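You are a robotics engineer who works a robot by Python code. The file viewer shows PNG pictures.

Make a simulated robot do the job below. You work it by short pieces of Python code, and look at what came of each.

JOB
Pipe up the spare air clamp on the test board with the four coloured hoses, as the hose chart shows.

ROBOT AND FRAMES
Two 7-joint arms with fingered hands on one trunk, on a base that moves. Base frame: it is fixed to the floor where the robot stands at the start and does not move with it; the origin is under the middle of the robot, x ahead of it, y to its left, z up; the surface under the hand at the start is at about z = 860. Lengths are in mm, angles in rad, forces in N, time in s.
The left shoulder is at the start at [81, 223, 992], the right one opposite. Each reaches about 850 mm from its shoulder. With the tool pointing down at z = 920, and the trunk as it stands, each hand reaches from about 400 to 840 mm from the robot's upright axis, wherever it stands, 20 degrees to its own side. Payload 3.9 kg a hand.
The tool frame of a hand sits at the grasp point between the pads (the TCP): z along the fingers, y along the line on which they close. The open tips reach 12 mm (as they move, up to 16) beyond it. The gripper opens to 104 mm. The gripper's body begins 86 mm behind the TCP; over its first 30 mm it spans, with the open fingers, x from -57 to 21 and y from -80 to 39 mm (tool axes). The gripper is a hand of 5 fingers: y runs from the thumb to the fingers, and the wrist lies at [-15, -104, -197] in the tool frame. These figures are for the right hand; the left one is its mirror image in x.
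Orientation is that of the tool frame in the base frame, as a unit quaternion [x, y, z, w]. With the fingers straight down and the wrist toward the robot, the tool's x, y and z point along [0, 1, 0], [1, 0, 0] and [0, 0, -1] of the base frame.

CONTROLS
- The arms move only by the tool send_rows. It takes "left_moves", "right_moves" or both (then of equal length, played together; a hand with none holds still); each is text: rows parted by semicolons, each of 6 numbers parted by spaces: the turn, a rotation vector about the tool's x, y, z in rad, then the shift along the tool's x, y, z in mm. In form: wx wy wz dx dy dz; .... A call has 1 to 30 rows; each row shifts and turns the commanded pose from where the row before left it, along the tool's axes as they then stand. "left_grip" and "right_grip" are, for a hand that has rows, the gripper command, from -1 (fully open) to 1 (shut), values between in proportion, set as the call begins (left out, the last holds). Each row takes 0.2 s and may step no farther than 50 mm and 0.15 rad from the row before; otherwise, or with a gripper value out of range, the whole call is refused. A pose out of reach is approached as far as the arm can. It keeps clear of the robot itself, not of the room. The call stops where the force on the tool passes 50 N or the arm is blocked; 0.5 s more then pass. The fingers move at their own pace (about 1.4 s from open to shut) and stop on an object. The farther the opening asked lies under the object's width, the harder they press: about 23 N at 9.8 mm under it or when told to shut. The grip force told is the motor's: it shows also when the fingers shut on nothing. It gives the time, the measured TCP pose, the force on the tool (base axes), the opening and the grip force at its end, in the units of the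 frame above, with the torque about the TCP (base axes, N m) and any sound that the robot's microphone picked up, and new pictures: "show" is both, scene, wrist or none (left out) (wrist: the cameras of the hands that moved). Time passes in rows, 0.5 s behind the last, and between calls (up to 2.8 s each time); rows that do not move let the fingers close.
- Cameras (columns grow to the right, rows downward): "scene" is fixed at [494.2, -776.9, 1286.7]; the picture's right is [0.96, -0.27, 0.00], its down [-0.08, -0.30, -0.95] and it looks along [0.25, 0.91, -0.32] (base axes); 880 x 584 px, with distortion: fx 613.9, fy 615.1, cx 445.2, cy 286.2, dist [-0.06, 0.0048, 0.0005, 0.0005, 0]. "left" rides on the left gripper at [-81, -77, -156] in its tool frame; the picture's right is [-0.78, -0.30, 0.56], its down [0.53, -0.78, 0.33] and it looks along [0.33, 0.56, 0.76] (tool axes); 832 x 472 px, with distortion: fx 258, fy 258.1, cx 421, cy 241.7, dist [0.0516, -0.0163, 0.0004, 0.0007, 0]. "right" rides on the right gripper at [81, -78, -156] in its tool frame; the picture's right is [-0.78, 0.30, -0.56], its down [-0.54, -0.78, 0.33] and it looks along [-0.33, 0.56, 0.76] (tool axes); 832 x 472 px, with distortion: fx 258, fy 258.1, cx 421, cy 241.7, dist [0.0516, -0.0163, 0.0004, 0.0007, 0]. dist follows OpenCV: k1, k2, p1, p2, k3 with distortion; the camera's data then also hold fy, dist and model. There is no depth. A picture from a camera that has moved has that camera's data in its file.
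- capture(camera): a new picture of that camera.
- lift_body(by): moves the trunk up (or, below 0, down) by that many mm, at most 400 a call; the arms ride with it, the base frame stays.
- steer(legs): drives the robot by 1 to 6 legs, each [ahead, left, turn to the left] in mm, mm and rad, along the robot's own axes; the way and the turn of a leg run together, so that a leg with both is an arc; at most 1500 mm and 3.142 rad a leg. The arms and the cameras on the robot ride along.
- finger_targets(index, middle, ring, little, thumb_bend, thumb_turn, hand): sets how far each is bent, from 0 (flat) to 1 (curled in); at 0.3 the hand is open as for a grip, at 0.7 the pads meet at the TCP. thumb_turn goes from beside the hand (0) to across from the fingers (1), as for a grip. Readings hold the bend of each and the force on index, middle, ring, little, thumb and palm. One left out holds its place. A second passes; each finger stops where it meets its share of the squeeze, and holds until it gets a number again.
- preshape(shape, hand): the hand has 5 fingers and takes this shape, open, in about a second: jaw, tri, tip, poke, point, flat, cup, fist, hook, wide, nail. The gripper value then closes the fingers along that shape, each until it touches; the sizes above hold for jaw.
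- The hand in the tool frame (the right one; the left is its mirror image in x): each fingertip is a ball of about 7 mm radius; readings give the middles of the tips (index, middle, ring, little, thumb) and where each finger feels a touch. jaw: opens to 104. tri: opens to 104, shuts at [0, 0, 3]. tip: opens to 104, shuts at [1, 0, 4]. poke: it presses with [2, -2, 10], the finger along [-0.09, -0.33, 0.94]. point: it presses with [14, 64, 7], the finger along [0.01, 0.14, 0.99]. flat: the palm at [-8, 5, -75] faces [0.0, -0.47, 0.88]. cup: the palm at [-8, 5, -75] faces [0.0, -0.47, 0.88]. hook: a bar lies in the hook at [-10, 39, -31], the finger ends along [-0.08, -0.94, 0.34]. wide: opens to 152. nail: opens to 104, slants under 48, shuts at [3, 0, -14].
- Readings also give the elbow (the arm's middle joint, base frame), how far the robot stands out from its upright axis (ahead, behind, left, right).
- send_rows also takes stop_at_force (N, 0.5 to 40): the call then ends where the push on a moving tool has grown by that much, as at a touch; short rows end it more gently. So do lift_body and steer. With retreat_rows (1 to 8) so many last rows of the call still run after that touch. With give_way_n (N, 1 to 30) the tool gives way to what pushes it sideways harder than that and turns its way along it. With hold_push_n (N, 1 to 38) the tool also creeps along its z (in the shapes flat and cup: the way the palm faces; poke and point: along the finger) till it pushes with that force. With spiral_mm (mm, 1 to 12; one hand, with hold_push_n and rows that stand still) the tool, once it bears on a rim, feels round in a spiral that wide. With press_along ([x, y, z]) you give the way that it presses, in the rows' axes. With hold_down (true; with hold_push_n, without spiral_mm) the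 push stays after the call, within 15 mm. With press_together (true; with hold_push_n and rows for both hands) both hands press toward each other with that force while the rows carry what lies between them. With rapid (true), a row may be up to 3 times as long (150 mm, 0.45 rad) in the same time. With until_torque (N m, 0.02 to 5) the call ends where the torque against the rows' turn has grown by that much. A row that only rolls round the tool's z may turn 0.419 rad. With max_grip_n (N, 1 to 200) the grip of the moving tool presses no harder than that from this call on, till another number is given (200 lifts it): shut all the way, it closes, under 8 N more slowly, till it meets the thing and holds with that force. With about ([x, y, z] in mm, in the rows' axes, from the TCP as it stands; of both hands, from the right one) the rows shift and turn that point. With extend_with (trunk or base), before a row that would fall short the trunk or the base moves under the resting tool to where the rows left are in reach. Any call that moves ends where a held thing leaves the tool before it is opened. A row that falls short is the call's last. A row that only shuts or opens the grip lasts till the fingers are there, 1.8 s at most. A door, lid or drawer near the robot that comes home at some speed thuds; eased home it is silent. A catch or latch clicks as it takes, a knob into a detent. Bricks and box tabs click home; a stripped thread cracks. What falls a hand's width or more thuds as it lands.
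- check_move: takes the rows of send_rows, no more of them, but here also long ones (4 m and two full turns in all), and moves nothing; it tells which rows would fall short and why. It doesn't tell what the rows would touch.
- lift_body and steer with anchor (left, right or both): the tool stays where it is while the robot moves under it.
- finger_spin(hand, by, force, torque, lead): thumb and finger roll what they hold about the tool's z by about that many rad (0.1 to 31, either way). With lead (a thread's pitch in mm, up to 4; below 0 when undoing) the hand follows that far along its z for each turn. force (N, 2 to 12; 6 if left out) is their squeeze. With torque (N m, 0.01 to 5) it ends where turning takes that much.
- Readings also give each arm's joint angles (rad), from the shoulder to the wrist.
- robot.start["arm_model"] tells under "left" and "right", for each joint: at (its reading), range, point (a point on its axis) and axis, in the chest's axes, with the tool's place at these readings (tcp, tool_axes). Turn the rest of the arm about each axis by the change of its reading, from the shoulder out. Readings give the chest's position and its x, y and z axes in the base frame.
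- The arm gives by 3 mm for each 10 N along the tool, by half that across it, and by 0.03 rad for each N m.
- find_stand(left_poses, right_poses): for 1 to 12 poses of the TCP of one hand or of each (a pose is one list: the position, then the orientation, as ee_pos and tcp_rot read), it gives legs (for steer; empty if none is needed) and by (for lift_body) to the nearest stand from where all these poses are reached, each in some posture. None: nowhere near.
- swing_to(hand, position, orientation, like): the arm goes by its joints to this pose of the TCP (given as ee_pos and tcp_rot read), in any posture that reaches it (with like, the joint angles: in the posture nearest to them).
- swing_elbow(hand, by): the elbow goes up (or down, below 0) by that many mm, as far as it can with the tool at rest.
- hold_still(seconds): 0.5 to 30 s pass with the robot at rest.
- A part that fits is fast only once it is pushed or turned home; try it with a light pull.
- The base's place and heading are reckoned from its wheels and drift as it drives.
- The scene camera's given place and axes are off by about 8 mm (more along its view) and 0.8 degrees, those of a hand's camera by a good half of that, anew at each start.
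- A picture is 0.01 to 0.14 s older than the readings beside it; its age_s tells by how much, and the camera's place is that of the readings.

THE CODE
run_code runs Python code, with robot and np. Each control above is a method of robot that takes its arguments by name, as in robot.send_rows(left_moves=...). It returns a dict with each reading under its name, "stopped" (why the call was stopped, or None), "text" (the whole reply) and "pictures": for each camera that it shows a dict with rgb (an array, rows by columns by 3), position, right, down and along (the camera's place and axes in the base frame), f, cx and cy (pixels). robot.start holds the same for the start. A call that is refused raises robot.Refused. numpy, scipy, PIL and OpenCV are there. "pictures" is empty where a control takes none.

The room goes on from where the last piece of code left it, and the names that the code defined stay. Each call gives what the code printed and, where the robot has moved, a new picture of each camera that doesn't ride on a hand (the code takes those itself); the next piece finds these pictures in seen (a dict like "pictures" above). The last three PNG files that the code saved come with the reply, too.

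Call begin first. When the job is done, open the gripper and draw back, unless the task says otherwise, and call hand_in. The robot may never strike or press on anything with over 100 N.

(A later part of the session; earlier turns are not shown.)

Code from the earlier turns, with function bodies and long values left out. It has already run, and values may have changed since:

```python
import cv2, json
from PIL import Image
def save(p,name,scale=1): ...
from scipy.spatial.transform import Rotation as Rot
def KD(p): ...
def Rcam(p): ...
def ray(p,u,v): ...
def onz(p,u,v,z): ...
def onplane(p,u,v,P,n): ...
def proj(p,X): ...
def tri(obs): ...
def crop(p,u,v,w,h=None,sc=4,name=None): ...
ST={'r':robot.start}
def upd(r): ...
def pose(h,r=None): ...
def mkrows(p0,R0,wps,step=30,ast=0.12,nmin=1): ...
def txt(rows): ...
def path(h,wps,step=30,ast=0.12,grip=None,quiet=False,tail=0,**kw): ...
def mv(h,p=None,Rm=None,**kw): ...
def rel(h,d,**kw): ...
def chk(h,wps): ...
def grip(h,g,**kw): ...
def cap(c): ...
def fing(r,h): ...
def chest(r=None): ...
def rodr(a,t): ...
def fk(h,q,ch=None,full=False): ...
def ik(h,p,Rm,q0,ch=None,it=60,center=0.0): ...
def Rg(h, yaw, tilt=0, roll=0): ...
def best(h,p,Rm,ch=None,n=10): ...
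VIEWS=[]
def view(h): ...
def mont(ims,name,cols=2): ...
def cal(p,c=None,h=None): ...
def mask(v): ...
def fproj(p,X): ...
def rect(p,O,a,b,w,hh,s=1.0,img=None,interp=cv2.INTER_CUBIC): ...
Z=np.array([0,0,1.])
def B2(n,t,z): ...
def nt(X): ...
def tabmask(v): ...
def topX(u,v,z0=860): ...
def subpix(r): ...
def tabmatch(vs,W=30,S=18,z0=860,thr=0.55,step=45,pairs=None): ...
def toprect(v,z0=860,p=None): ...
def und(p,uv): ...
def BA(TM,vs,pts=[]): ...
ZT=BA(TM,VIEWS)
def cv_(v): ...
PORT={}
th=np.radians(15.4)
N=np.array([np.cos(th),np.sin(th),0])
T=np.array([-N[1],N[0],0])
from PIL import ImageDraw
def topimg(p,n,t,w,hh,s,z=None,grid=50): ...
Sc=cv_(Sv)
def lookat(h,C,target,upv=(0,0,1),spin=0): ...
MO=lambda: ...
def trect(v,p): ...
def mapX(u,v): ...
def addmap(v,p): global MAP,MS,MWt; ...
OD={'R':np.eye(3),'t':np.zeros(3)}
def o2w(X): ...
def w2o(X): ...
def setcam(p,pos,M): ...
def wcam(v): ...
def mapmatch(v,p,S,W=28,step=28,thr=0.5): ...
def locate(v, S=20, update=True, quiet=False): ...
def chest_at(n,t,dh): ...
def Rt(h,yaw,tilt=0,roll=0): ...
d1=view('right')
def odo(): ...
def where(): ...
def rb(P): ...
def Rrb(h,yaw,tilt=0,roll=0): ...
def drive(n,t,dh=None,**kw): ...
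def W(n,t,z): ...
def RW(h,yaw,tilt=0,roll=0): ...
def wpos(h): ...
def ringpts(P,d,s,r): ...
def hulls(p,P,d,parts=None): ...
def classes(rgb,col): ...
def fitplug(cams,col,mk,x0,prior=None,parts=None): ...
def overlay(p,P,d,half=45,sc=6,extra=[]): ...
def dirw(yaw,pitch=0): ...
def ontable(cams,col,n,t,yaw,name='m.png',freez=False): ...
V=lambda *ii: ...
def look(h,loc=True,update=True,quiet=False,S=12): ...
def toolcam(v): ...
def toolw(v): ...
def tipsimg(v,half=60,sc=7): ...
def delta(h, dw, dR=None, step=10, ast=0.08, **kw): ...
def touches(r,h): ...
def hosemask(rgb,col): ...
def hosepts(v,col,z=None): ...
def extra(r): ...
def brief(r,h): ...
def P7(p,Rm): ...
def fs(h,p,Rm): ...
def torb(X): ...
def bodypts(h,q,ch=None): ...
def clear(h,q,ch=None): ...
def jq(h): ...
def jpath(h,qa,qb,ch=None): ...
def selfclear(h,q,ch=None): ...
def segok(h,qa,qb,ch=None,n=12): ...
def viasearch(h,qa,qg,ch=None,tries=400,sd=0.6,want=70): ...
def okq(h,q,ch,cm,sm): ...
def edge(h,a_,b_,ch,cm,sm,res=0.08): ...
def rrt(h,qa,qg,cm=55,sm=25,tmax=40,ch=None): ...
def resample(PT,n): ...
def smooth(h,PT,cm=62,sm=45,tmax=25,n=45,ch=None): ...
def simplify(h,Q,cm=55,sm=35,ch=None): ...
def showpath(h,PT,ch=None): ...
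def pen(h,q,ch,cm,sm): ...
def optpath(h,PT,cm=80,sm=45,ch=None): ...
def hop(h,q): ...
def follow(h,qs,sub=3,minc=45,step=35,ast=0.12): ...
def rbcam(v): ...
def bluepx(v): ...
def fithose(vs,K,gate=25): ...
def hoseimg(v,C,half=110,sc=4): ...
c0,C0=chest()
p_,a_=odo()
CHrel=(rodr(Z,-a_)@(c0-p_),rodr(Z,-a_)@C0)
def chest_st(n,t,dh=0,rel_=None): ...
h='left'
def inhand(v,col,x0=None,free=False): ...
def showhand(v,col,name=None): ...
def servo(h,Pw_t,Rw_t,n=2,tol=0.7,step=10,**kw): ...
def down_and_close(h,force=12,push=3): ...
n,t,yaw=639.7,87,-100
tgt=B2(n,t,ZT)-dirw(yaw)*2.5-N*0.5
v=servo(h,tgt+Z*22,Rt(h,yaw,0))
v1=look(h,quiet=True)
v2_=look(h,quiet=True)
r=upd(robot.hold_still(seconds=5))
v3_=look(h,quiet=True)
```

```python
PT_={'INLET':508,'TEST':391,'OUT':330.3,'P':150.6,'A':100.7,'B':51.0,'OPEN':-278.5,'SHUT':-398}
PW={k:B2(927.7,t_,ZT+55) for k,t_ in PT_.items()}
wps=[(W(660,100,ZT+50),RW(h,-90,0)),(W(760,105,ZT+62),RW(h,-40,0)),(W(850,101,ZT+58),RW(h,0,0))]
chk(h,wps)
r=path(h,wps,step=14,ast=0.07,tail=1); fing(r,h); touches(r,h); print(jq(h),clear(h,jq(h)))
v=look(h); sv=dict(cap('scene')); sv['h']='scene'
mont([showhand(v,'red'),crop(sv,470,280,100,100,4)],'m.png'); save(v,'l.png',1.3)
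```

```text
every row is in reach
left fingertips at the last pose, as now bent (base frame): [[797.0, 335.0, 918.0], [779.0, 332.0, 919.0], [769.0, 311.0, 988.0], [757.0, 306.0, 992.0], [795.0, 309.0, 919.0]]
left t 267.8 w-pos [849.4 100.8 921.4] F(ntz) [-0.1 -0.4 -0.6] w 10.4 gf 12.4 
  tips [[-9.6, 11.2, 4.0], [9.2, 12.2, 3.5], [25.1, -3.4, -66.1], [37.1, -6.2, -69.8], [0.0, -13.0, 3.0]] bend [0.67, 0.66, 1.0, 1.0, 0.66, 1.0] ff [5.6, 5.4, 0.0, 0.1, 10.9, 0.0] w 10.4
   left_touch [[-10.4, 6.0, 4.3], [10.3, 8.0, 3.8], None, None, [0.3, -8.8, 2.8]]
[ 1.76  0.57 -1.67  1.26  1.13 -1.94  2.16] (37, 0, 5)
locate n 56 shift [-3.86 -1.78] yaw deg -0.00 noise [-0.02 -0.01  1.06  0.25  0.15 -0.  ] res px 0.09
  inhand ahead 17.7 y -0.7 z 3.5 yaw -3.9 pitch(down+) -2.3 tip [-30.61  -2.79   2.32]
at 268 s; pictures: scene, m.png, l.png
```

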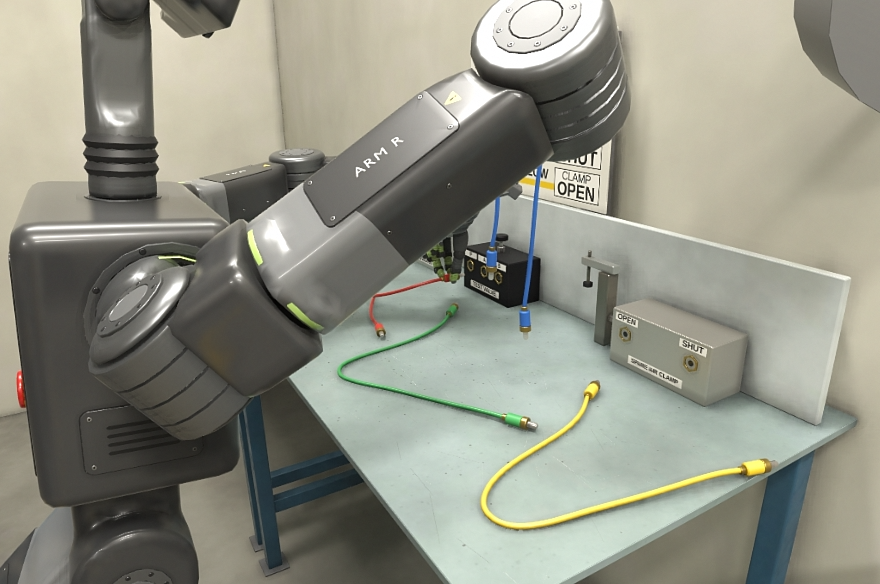

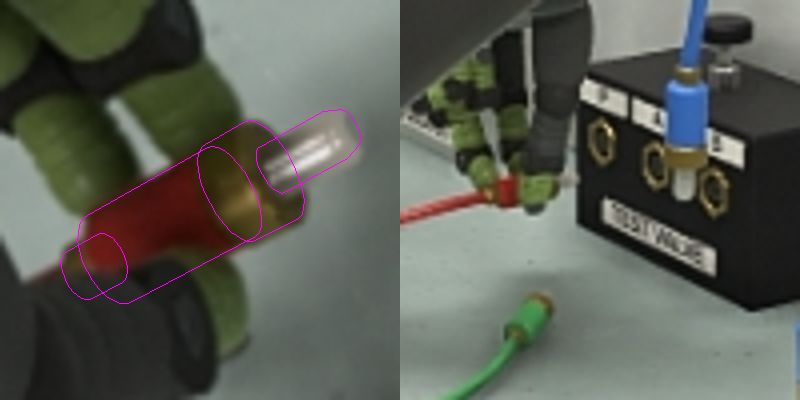

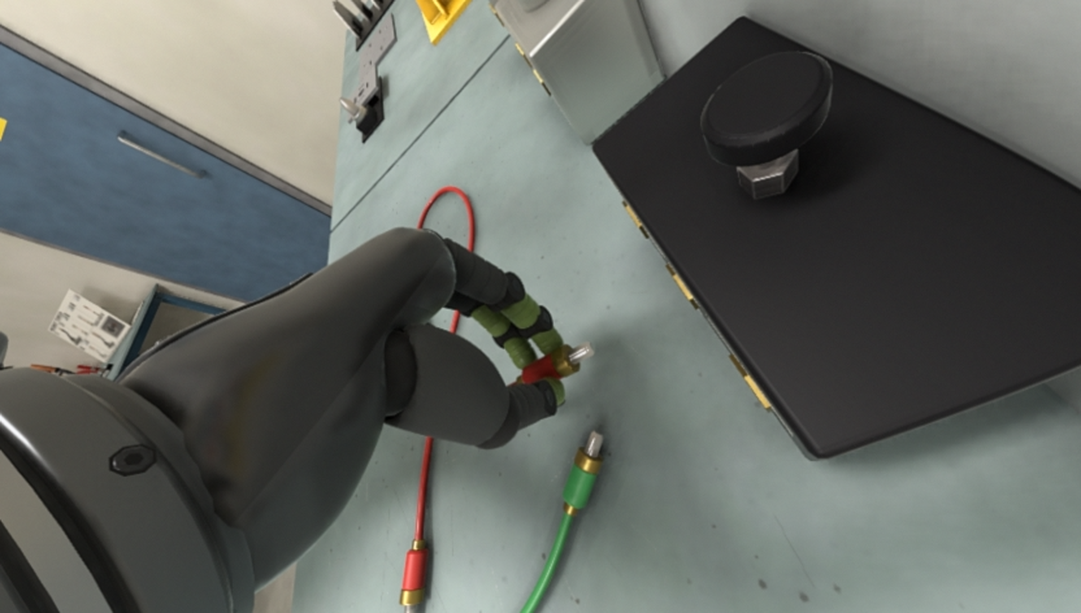

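```python
print('board top',[nt(onplane(Sc,u_,v_,N*1005,N)).round(1) for u_,v_ in((845,278),(612,219),(408,171))],'chart',[nt(onplane(Sc,u_,v_,N*1040,N)).round() for u_,v_ in((607,213),(617,27),(471,41))])
print(tri([(Sc,471,41),(cal(d1),31,125)])[0]@np.array([N,T,Z]).T,tri([(Sc,617,27),(cal(d1),184,16)])[0]@np.array([N,T,Z]).T,tri([(Sc,607,213),(cal(d1),301,158)])[0]@np.array([N,T,Z]).T)
print('cam now',nt(v['w']['position']))
for ro in (0,15,-15,25,-25):
    Rm=Rt(h,0,0,ro); cpos=PW['A']-N*17+Rm@np.array([-81,-77,-156]); q,e,m,pts=ik(h,w2o(PW['A']-N*17),RW(h,0,0,ro),jq(h)); print(ro,'cam',nt(cpos).round(),q,'%.3f'%e)
    chk(h,[(w2o(PW['A']-N*60),RW(h,0,0,ro)),(w2o(PW['A']-N*12),RW(h,0,0,ro))])
```

```text
board top [array([1005. , -538.2, 1063.5]), array([1005. , -160.8, 1062.9]), array([1005. ,  569. , 1056.8])] chart [array([1040., -114., 1061.]), array([1040., -110., 1364.]), array([1040.,  320., 1365.])]
[1010.12  274.31 1362.51] [1017.94 -131.79 1361.9 ] [1033.99 -119.79 1060.47]
cam now [ 925.56   21.81 1068.24]
0 cam [ 992.   24. 1074.] [ 1.74  0.33 -1.69  0.75  1.09 -1.79  1.92] 0.000
every row is in reach
left fingertips at the last pose, as now bent (base frame): [[865.0, 354.0, 915.0], [847.0, 351.0, 916.0], [836.0, 330.0, 984.0], [825.0, 325.0, 988.0], [863.0, 328.0, 916.0]]
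15 cam [ 992.  -14. 1049.] [ 1.72  0.23 -1.82  0.72  0.96 -1.85  1.97] 0.000
every row is in reach
left fingertips at the last pose, as now bent (base frame): [[865.0, 354.0, 918.0], [847.0, 351.0, 919.0], [841.0, 314.0, 981.0], [830.0, 307.0, 984.0], [863.0, 329.0, 912.0]]
-15 cam [ 992.   67. 1088.] [ 1.73  0.42 -1.58  0.73  1.23 -1.73  1.84] 0.000
every row is in reach
left fingertips at the last pose, as now bent (base frame): [[866.0, 352.0, 912.0], [848.0, 350.0, 912.0], [832.0, 346.0, 983.0], [820.0, 342.0, 988.0], [863.0, 328.0, 919.0]]
25 cam [ 992.  -35. 1027.] [ 1.69  0.15 -1.9   0.66  0.87 -1.89  1.98] 0.000
every row is in reach
left fingertips at the last pose, as now bent (base frame): [[865.0, 354.0, 920.0], [847.0, 351.0, 921.0], [844.0, 303.0, 977.0], [833.0, 297.0, 979.0], [862.0, 331.0, 910.0]]
-25 cam [ 992.   97. 1092.] [ 1.72  0.46 -1.51  0.69  1.33 -1.7   1.78] 0.000
every row is in reach
left fingertips at the last pose, as now bent (base frame): [[866.0, 351.0, 910.0], [848.0, 348.0, 910.0], [829.0, 357.0, 980.0], [817.0, 354.0, 984.0], [863.0, 328.0, 921.0]]
at 268 s; pictures: scene
```

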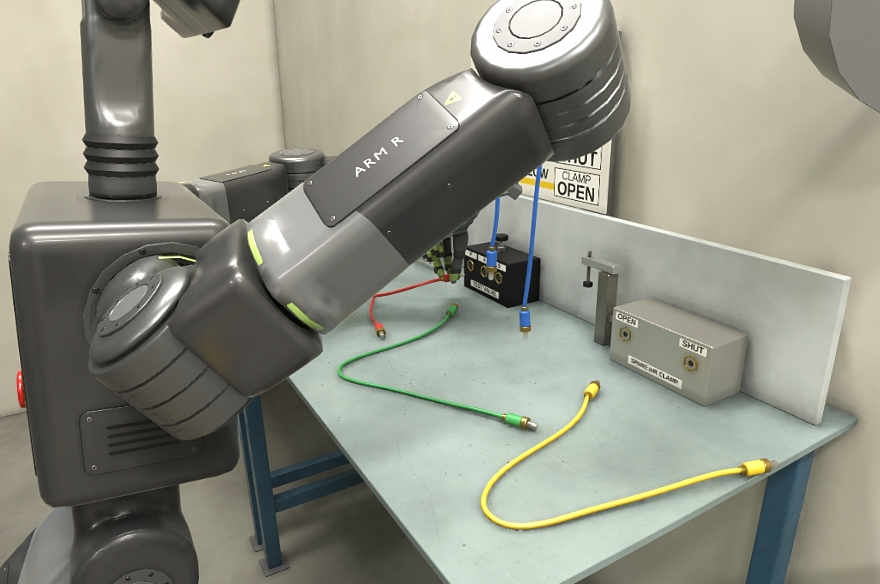

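```python
def sweep(va,vb_,t,z,w,hh,ns):
    out=[]
    for n_ in ns:
        A_,B_=[cv2.cvtColor(rect(p_,B2(n_,t,z),-T,-Z,w,hh,1.0),cv2.COLOR_RGB2GRAY).astype(float) for p_ in (va,vb_)]
        out.append(np.corrcoef(A_.ravel(),B_.ravel())[0,1])
    return ns[int(np.argmax(out))],round(max(out),2)
ns=np.arange(995,1050,0.5)
print(sweep(cv_(VIEWS[13]),Sc,100,1110,250,70,ns),sweep(cv_(VIEWS[14]),cv_(VIEWS[15]),150,1130,180,90,ns),sweep(cv_(VIEWS[15]),Sc,180,1300,150,70,ns),sweep(cv_(VIEWS[5]),Sc,-50,1120,140,70,ns))
# board face: foot line on the bench
mont([topimg(cv_(VIEWS[2]),1000,-120,400,300,0.25,ZT,10),topimg(cv_(VIEWS[5]),1000,-80,400,300,0.25,ZT,10)],'m2.png')
xr=look('right',update=False); lc=v['w']['position']; print(nt(lc))
def camimg(p,vv,half=30,sc=10):
    lc=vv['w']['position'];u,w=fproj(p,lc); im=crop(p,u,w,2*half,2*half,sc); dr=ImageDraw.Draw(im); u0,v0=int(u-half),int(w-half)
    for dn in (0,10,20,30):
        q=(np.array(fproj(p,np.array([lc+N*dn+Z*40,lc+N*dn-Z*30]))).T-[u0,v0]+0.5)*sc; dr.line([tuple(q[0]),tuple(q[1])],fill=(255,0,0))
    q=(np.array(fproj(p,np.array([lc-N*30,lc+N*40]))).T-[u0,v0]+0.5)*sc; dr.line([tuple(q[0]),tuple(q[1])],fill=(0,255,0))
    return im
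print(fproj(xr['w'],lc)); mont([camimg(wcam(sv),v),Image.fromarray(xr['rgb'])],'m.png')
```

```text
(np.float64(1019.0), np.float64(0.92)) (np.float64(1020.5), np.float64(0.38)) (np.float64(1019.5), np.float64(0.33)) (np.float64(1019.0), np.float64(0.82))
locate n 92 shift [ 0.55 -0.04] yaw deg -0.02 noise [ 1.09 -0.08 -0.23 -0.12 -0.82 -0.24] res px 0.06
[ 925.56   21.81 1068.24]
(array(228.26), array(176.89))
at 269 s; pictures: scene, m2.png, m.png
```

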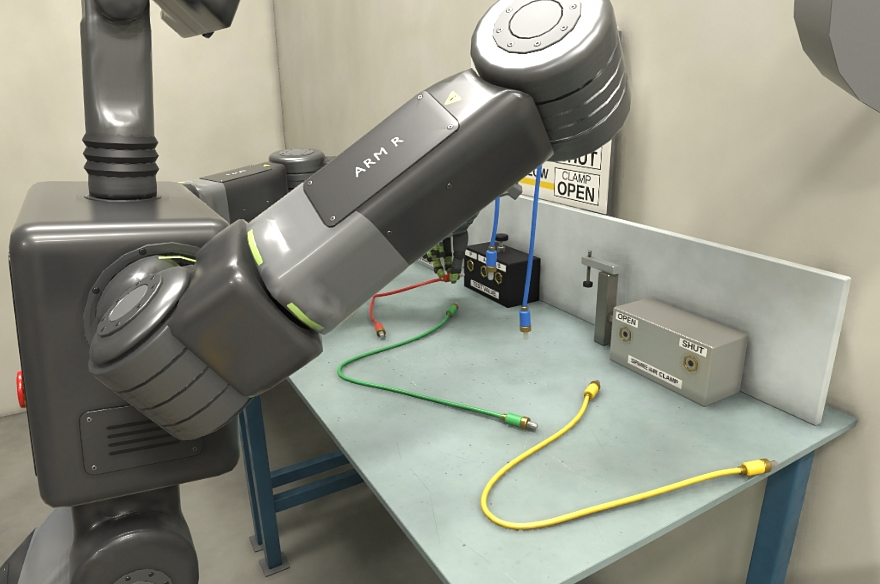

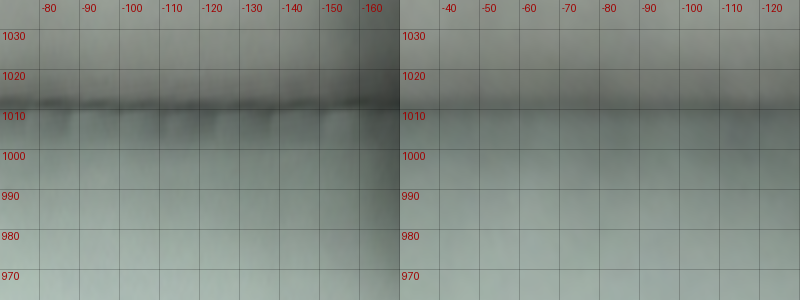

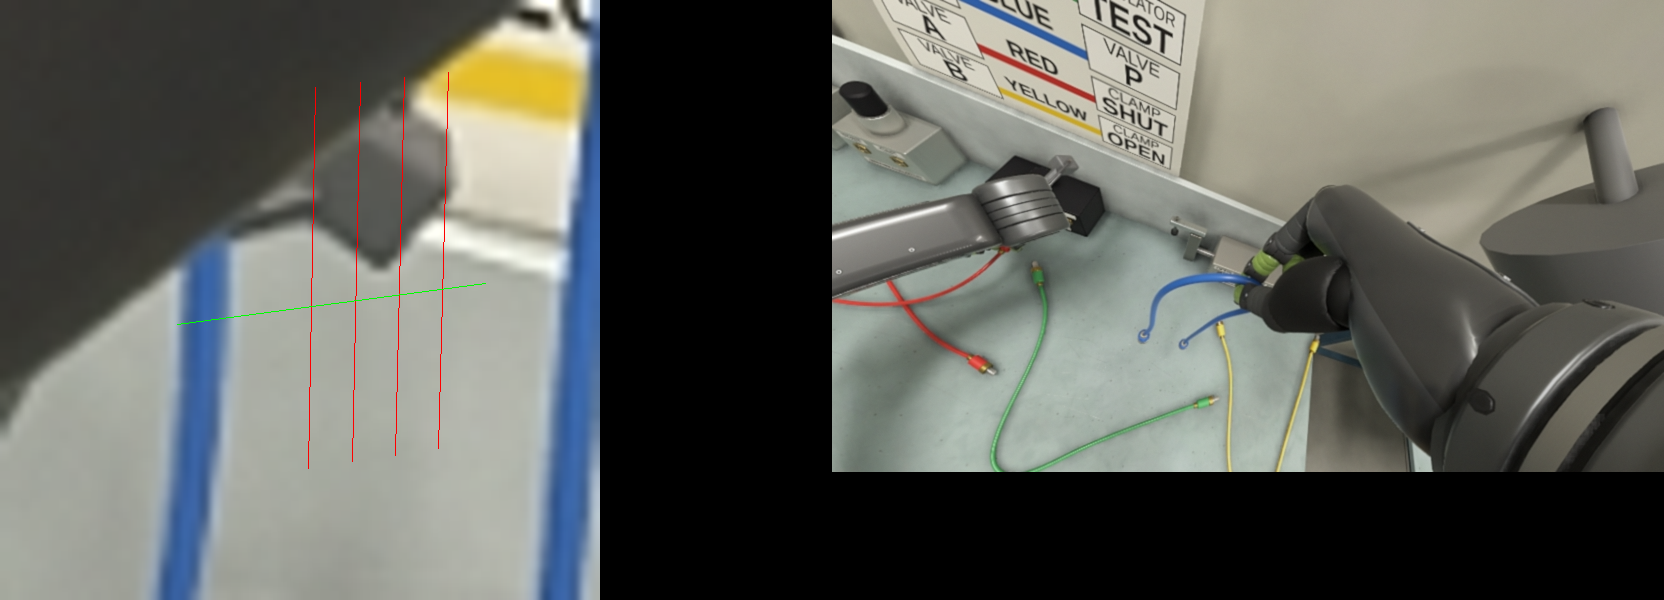

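```python
def aim(h,Ptool,dtool,port,gap,roll=0,pitch=0,yaw=0):
    # tool pose (world) that puts the nipple tip 'gap' in front of the port's face
    sg=1 if h=='right' else -1; a=np.array([sg,0,0.]); ax=np.cross(dtool,a); s=np.linalg.norm(ax)
    Rfix=rodr(ax/s,np.arcsin(s)) if s>1e-9 else np.eye(3)
    Rw=Rt(h,yaw,pitch,roll)@Rfix; return port-N*gap-Rw@(Ptool+dtool*13),Rw
def sceneview():
    s=dict(cap('scene')); s['h']='scene'; return wcam(s)
def ovl2(p,P,d,port,half=22,sc=12):
    return overlay(p,P,d,half,sc,extra=[ringpts(port,N,0,4.3)])
delta('right',-N*70+T*0,step=10,quiet=True)
Pt=np.array([-18.4,-0.9,2.3]); dt=np.array([-1,-0.045,0]); dt/=np.linalg.norm(dt)
Pg,Rg_=aim(h,Pt,dt,PW['A'],7,roll=-12,pitch=1.5)
mv(h,w2o(Pg-N*8),OD['R'].T@Rg_,step=8,ast=0.05)
v=servo(h,Pg,Rg_); Pw,Rw=toolw(v); s_=sceneview(); print(jq(h))
mont([showhand(v,'red'),ovl2(s_,Pw+Rw@Pt,Rw@dt,PW['A']),crop(s_,478,272,44,44,12)],'m.png',3); save(v,'l.png')
```

```text
left t 272.3 w-pos [881.   97.7 921.1] F(ntz) [-0.1 -0.5 -1.3] w 10.9 gf 12.1 
servo err ntz [ 0.  -0.1 -0. ]
[ 1.75  0.51 -1.62  0.96  1.23 -1.79  2.03]
  inhand ahead 16.6 y 0.2 z 4.9 yaw -3.7 pitch(down+) -2.0 tip [-29.54  -1.73   3.88]
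at 279 s; pictures: scene, m.png, l.png
```

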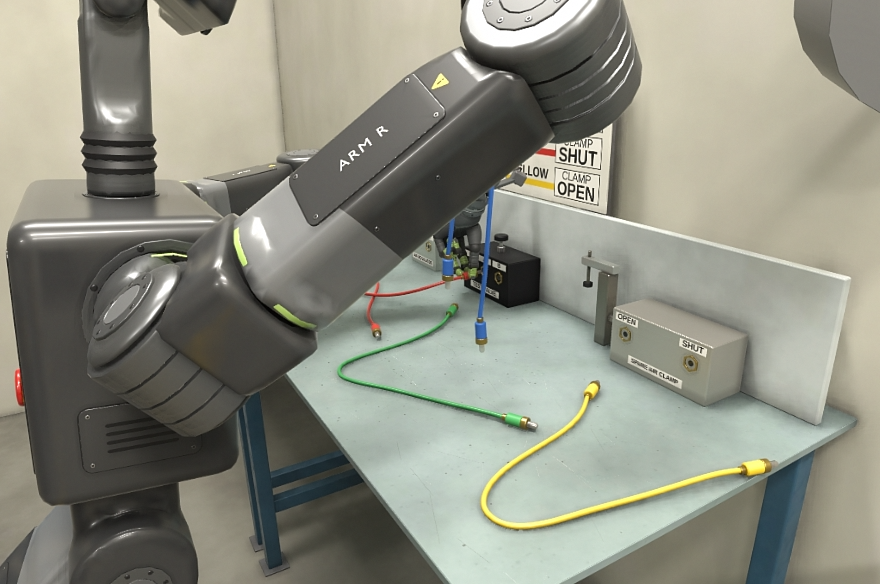

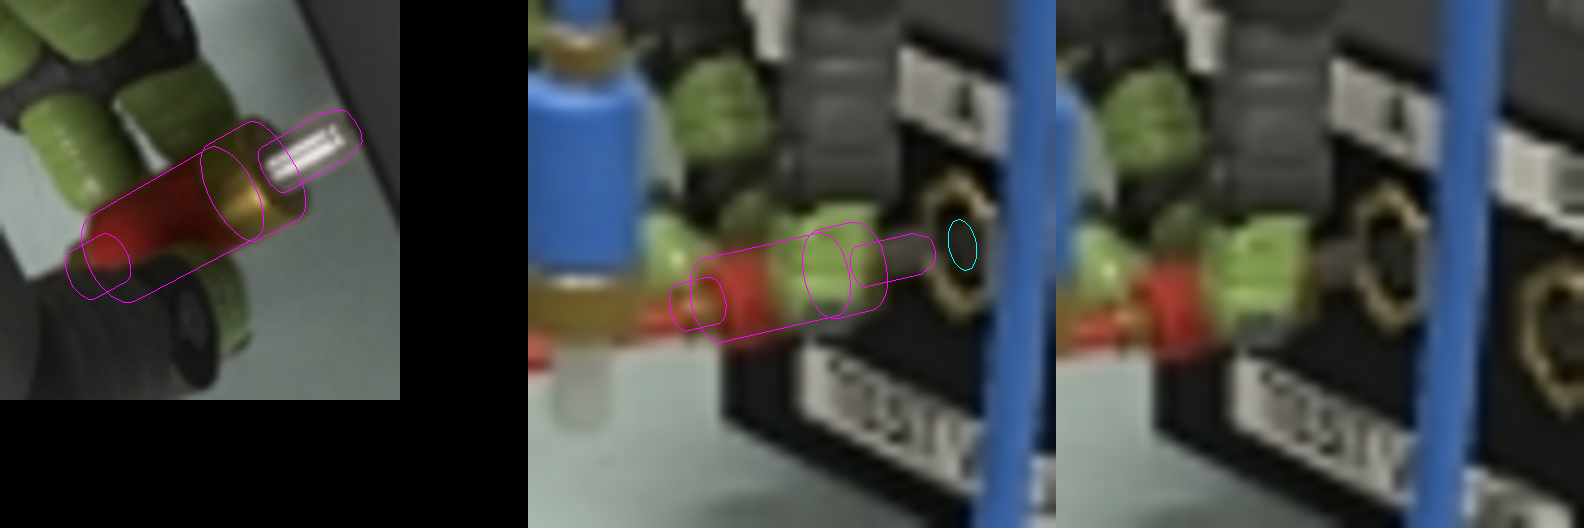

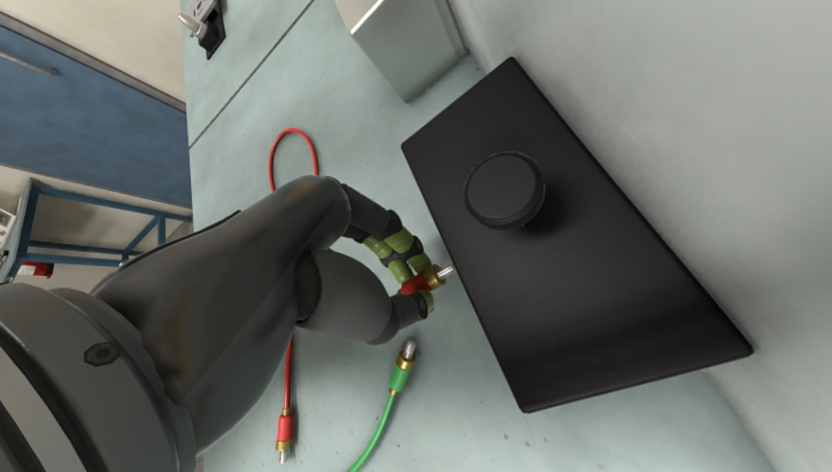

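```python
def status(h,port,Pt,dt,lab=''):
    v=look(h,quiet=True); Pw,Rw=toolw(v); tip=Pw+Rw@(Pt+dt*13); r=ST['r']
    print(lab,'tip-port ntz',nt(tip-port).round(1),'Fmean ntz',nt(OD['R']@np.array(r[h+'_mean force'])).round(1),'ff',r[h+'_finger forces'],'w',r[h+'_gripper_width'],extra(r) or '', 'tips',v['tips'][[0,1,4]].tolist()); return v
r=delta(h,N*3+Z*0.7,step=2,quiet=True)
r=delta(h,N*19,step=1.0,stop_at_force=4); v=status(h,PW['A'],Pt,dt); s_=sceneview()
mont([crop(v,425,280,80,80,6),crop(s_,478,272,44,44,11)],'m.png',3)
```

```text
left t 283.3 w-pos [896.5 102.5 919. ] F(ntz) [-1.3  0.8 -0.7] w 10.8 gf 12.0 ["stopped in row 9 (left hand): the force on the tool changed by as much as was asked; the commanded pose now lies on the row's line, as far along as the tool got"]
 tip-port ntz [ 1.8  0.7 -0.3] Fmean ntz [-3.4  0.3 -0.7] ff [5.5, 6.0, 0.0, 0.0, 10.4, 0.1] w 10.7  tips [[-8.8, 12.0, 4.8], [8.7, 14.4, 4.7], [1.4, -11.9, 2.7]]
at 285 s; pictures: scene, m.png
```

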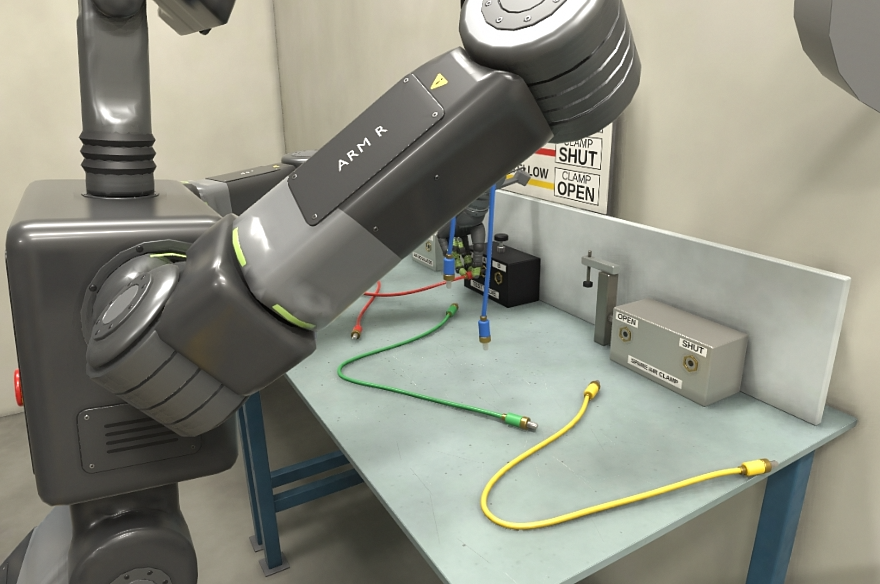

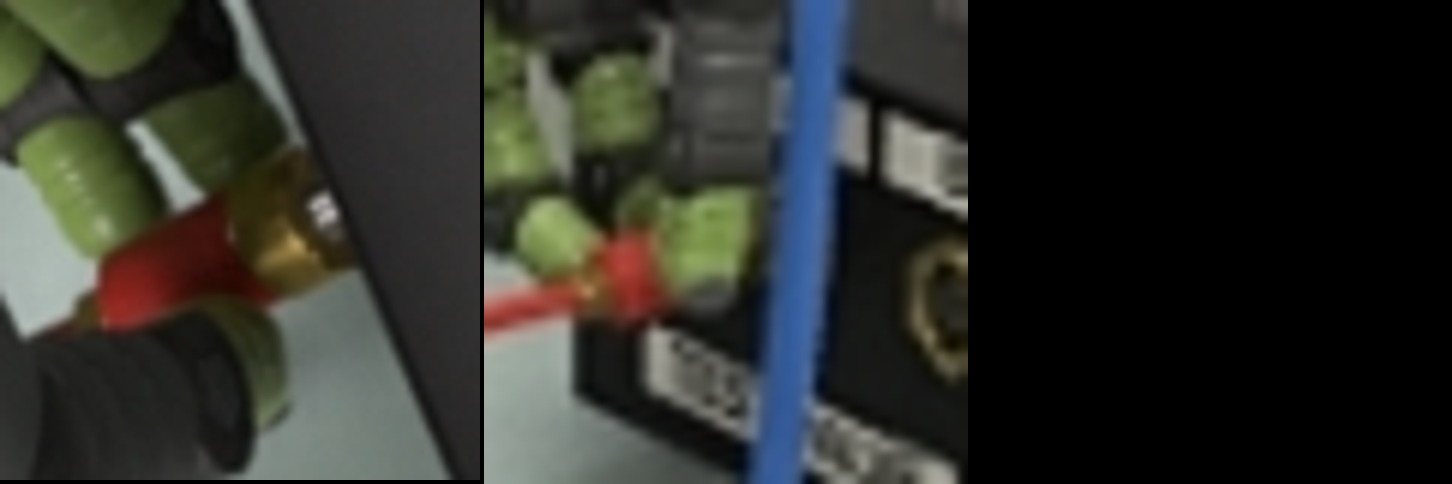

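```python
def along(h): return [float(x) for x in pose(h)[1].T@(OD['R'].T@N)]
Z3='0 0 0 0 0 0; 0 0 0 0 0 0; 0 0 0 0 0 0'
r=upd(robot.send_rows(left_moves=Z3,hold_push_n=11,spiral_mm=3.5,press_along=along(h),max_grip_n=16)); brief(r,h); print([ (k,r[k]) for k in r if 'spiral' in k or 'felt' in k or 'sank' in k])
v=status(h,PW['A'],Pt,dt); s_=sceneview(); touches(ST['r'],h)
mont([crop(v,425,280,80,80,6),crop(s_,478,272,44,44,11)],'m.png',3)
```

```text
left t 291.2 w-pos [902.7 101.1 916.9] F(ntz) [-6.2  1.4  1. ] w 10.9 gf 15.9 ['the left tool went since the first touch: [6.7, 1.9, -1.7]', 'stopped in row 3 (left hand): it sank and bears again, or is held from two sides; the commanded pose is now the measured one']
[]
 tip-port ntz [ 8.4  1.3 -2.9] Fmean ntz [-5.1  1.4  0. ] ff [8.0, 7.4, 0.0, 0.0, 14.5, 0.0] w 10.9  tips [[-8.8, 12.0, 4.8], [10.1, 12.6, 3.1], [1.4, -11.9, 2.7]]
   left_touch [[-9.5, 7.7, 3.0], [9.8, 7.5, 4.1], None, None, [0.3, -7.3, 2.7]]
at 293 s; pictures: scene, m.png
```

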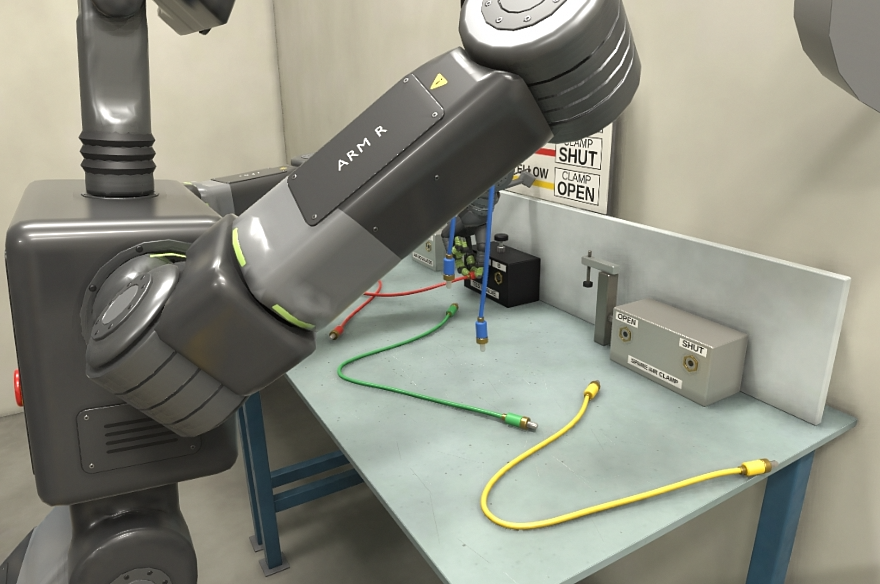

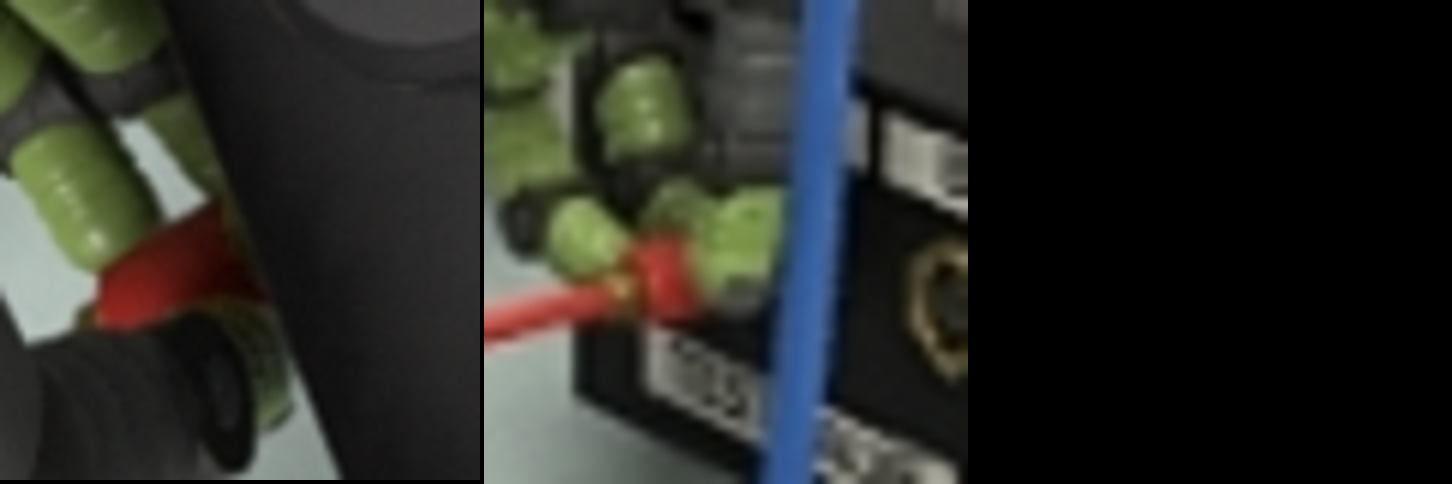

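```python
r=delta(h,N*9+Z*1.0,step=1.0,stop_at_force=17,max_grip_n=23); print({k:r[k] for k in r if 'heard' in k})
v=status(h,PW['A'],Pt,dt); s_=sceneview(); touches(ST['r'],h)
mont([crop(v,425,280,80,80,6),crop(s_,478,272,44,44,11)],'m.png',3)
```

```text
left t 295.3 w-pos [908.1 102.7 918.6] F(ntz) [-14.9   1.3   1. ] w 9.5 gf 23.1 
{}
 tip-port ntz [13.1  2.8 -2.2] Fmean ntz [-16.    0.8   1. ] ff [10.9, 10.4, 0.1, 0.1, 21.0, 0.1] w 9.4  tips [[-7.0, 11.0, 3.4], [10.2, 12.9, 3.2], [3.6, -11.0, 2.3]]
   left_touch [[-6.9, 7.2, 4.2], [10.3, 8.3, 3.7], None, None, [3.1, -7.5, 3.5]]
at 296 s; pictures: scene, m.png
```

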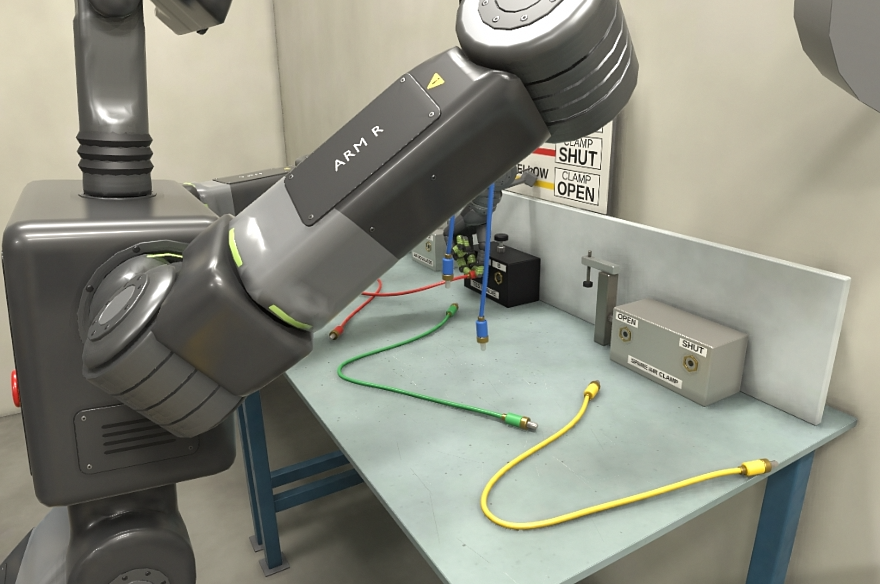

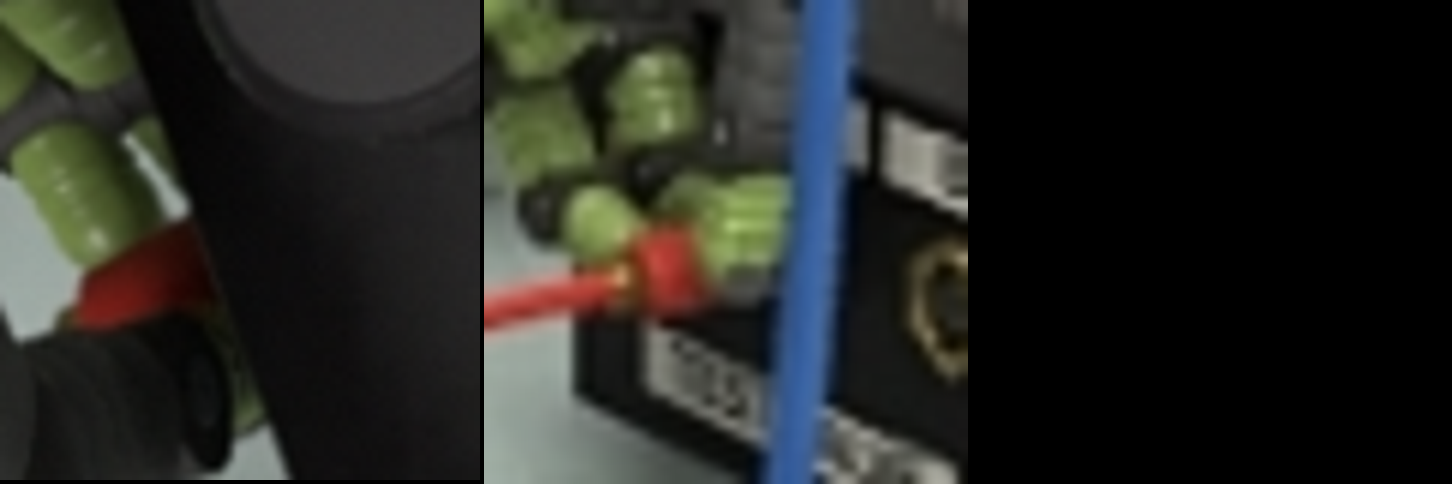

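```python
xs=[]
for i in range(3):
    r=delta(h,N*2.0,step=0.7,stop_at_force=9); v=status(h,PW['A'],Pt,dt); xs.append(crop(v,425,280,80,80,5)); print('   cam n',nt(v['w']['position'])[0],'T',ST['r']['left_wrist_torque'])
    if 'heard' in r['text'] or nt(OD['R']@np.array(ST['r']['left_mean force']))[0]<-25: break
s_=sceneview(); mont(xs+[crop(s_,478,272,40,40,10)],'m.png',4)
```

```text
left t 296.7 w-pos [909.5 101.9 918.5] F(ntz) [-17.5   0.3   1.5] w 9.5 gf 23.5 
 tip-port ntz [14.4  2.7 -1.7] Fmean ntz [-17.1   0.7   1.6] ff [11.7, 9.5, 0.0, 0.0, 21.3, 0.0] w 9.8  tips [[-7.5, 10.7, 3.9], [9.9, 11.6, 2.3], [3.6, -11.0, 2.3]]
   cam n 999.5195269085508 T [0.01, 0.06, -0.04]
left t 298.2 w-pos [913.1 103.1 919. ] F(ntz) [-16.8  -0.1   2.1] w 9.9 gf 23.1 ['heard: snap']
 tip-port ntz [17.3  2.8 -1.3] Fmean ntz [-16.2   0.3   2. ] ff [17.0, 11.0, 0.1, 0.1, 20.7, 0.0] w 9.9  tips [[-7.5, 10.7, 3.9], [9.3, 12.6, 2.7], [3.7, -11.0, 2.2]]
   cam n 1001.6785948210287 T [0.08, -0.09, 0.26]
at 299 s; pictures: scene, m.png
```

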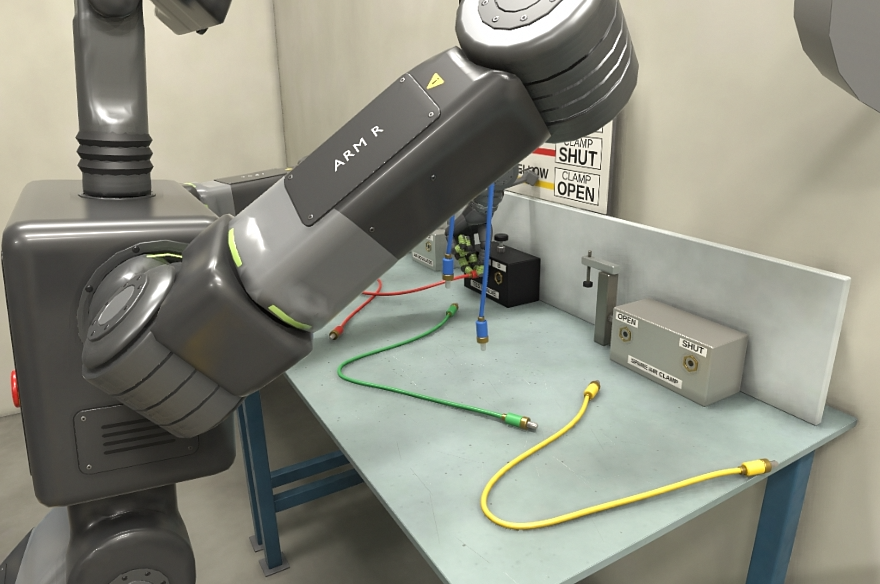

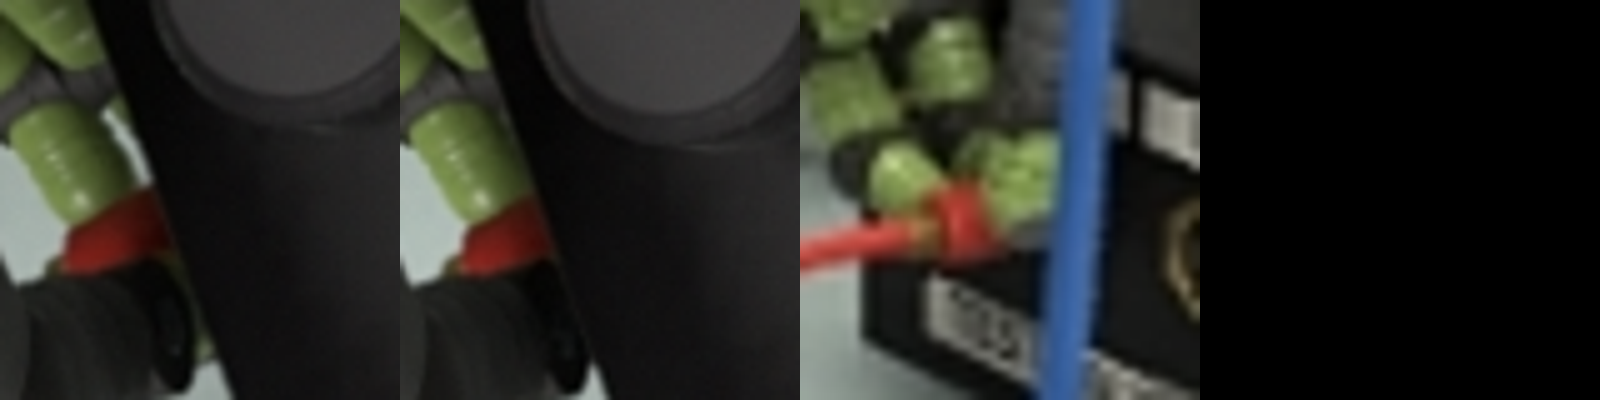

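```python
def Fn(h,mean=True):
    r=ST['r']; return nt(OD['R']@np.array(r[h+'_mean force'] if mean and h+'_mean force' in r else r[h+'_force']))
def pulltest(h,port,Pt,dt,want=5):
    for i in range(8):
        f=Fn(h)[0]
        if f>want: break
        delta(h,-N*float(np.clip((want+1.5-f)*0.3,1.2,4)),step=1.0,quiet=True,stop_at_force=25); v=status(h,port,Pt,dt,'pull')
        if (toolw(v)[0]+toolw(v)[1]@(Pt+dt*13)-port)@N<5: print('CAME OUT'); return False
    return True
def release(h,back=25,up=60,g=0.42):
    delta(h,N*1.5,quiet=True); r=grip(h,g); brief(r,h)
    p,Rm=pose(h); r=path(h,[(p+OD['R'].T@(-N*back+Z*14),None),(p+OD['R'].T@(-N*(back+25)+Z*up),None)],step=8,stop_at_force=8)
if pulltest(h,PW['A'],Pt,dt):
    release(h)
    r=mv(h,W(760,130,ZT+130),RW(h,-30,25),step=20,tail=1); v=look(h); s_=sceneview()
    mont([overlay(v['w'],PW['A'],N,36,7),overlay(s_,PW['A'],N,21,12)],'m.png'); save(v,'l.png')
```

```text
pull tip-port ntz [16.5  2.4 -1. ] Fmean ntz [-8.   1.2  1.2] ff [13.6, 10.6, 0.1, 0.1, 20.6, 0.1] w 9.8  tips [[-7.5, 10.7, 3.9], [9.3, 12.6, 2.7], [3.4, -10.3, 1.8]]
pull tip-port ntz [15.4  2.  -1. ] Fmean ntz [0.6 1.8 2.4] ff [12.2, 10.2, 0.1, 0.0, 20.8, 0.0] w 9.8  tips [[-7.5, 10.7, 3.9], [9.1, 12.0, 2.3], [1.7, -12.0, 1.6]]
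pull tip-port ntz [14.5  1.5 -0.7] Fmean ntz [3.4 1.5 1.7] ff [10.9, 9.8, 0.0, 0.0, 20.7, 0.0] w 9.8  tips [[-9.5, 12.1, 4.3], [9.1, 12.0, 2.3], [1.1, -11.5, 1.6]]
pull tip-port ntz [13.8  1.5 -0.2] Fmean ntz [5.4 1.6 1. ] ff [10.9, 10.0, 0.0, 0.0, 20.3, 0.1] w 9.9  tips [[-8.7, 11.7, 4.0], [9.1, 12.0, 2.3], [0.6, -11.2, 2.3]]
left t 306.3 w-pos [909.8 101.  919.3] F(ntz) [-0.2 -0.  -0.7] w 30.3 gf 0.0 
left t 310.1 w-pos [860.2 102.3 977.4] F(ntz) [0.5 0.3 0.3] w 30.9 gf 0.0 
left t 312.1 w-pos [758.8 130.3 993.6] F(ntz) [-0.4  0.2  0.7] w 30.9 gf 0.0 
locate n 60 shift [1.31 1.88] yaw deg -0.17 noise [ 0.01  0.01 -0.73  0.14  0.36 -0.01] res px 0.09
at 314 s; pictures: scene, m.png, l.png
```

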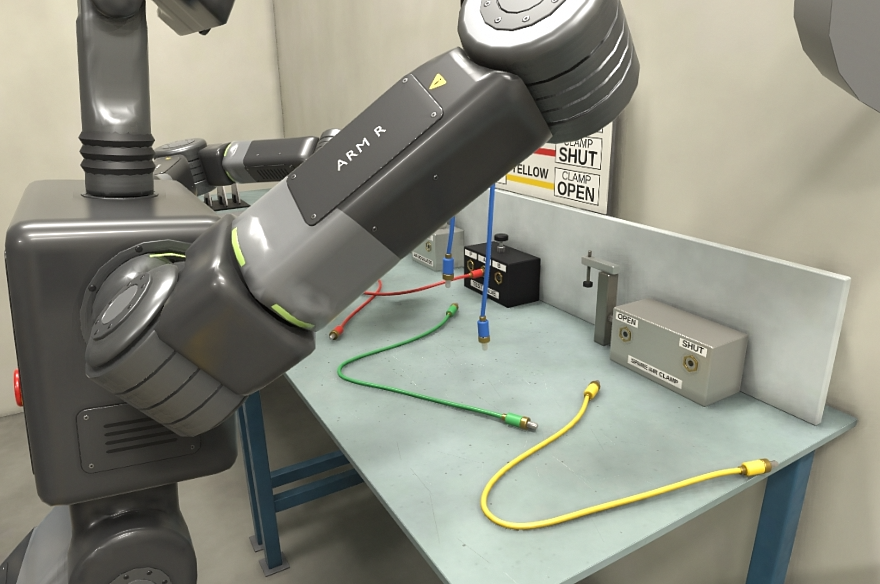

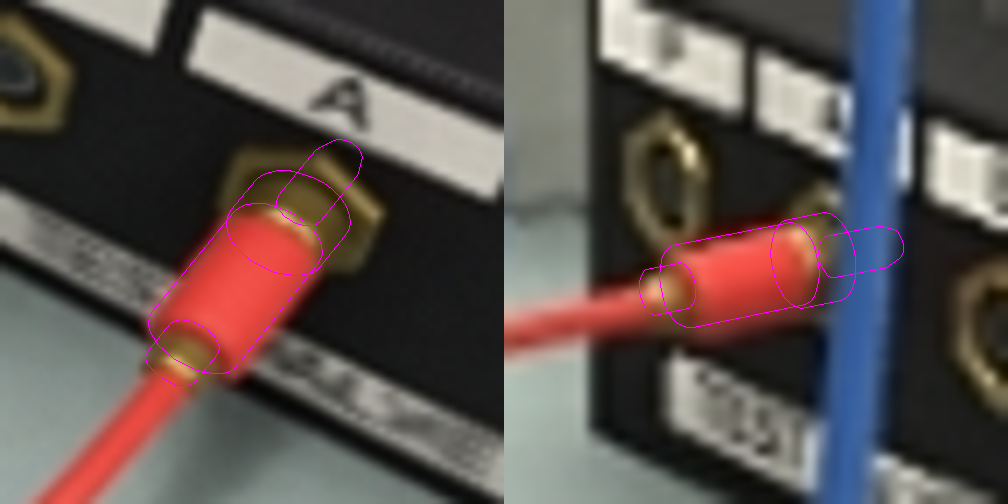

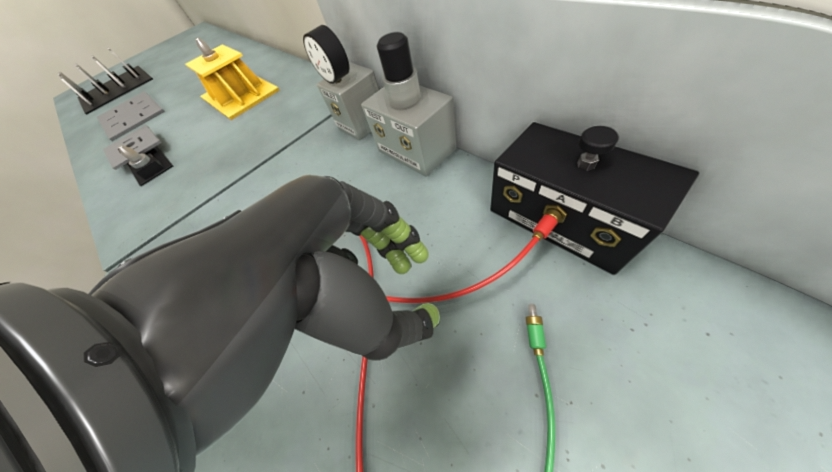

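```python
r=mv(h,W(650,420,ZT+260),RW(h,-80,25),step=35,tail=1); v=look(h); xr=look('right',update=False)
def topmosaic(vs,n=740,t=20,w=1500,hh=700,s=0.8,name='m.png'):
    acc=np.zeros((hh,w,3));wt=np.zeros((hh,w))
    i,j=np.meshgrid((np.arange(w)-(w-1)/2)*s,(np.arange(hh)-(hh-1)/2)*s); X=B2(n,t,ZT+4)-i[...,None]*T-j[...,None]*N
    out=np.zeros((hh,w,3),np.uint8)
    for x in vs:
        p=x['w']; m=rect(p,B2(n,t,ZT+4),-T,-N,w,hh,s,mask(x) if x['h']!='scene' else np.full(x['rgb'].shape[:2],255,np.uint8),cv2.INTER_NEAREST)>0
        d=np.linalg.norm(X-p['position'],axis=2); q=m*((p['position'][2]-ZT)/d**3); im=rect(p,B2(n,t,ZT+4),-T,-N,w,hh,s); k=q>wt; out[k]=im[k]; wt[k]=q[k]
    im=Image.fromarray(out); d=ImageDraw.Draw(im,'RGBA')
    for tt in np.arange(np.ceil((t-w*s/2)/50)*50,t+w*s/2,50):
        u=(w-1)/2-(tt-t)/s; d.line([(u,0),(u,hh)],fill=(0,0,0,45)); d.text((u+2,hh-12),'%d'%tt,fill=(255,0,0,255))
    for nn in np.arange(np.ceil((n-hh*s/2)/50)*50,n+hh*s/2,50):
        vv=(hh-1)/2-(nn-n)/s; d.line([(0,vv),(w,vv)],fill=(0,0,0,45)); d.text((2,vv+1),'%d'%nn,fill=(255,0,0,255))
    im.save(name)
topmosaic([v,xr]); save(v,'l.png')
```

```text
left t 317.7 w-pos [ 650.2  418.2 1124.1] F(ntz) [0.  0.  0.3] w 30.9 gf 0.1 
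locate n 203 shift [ 0.95 -2.9 ] yaw deg 0.03 noise [ 0.   -0.01  0.03  0.41 -0.05  0.  ] res px 0.07
locate n 179 shift [0.09 0.16] yaw deg -0.04 noise [ 0.18  0.32 -0.65 -0.36  0.18 -0.62] res px 0.07
at 319 s; pictures: scene, m.png, l.png
```

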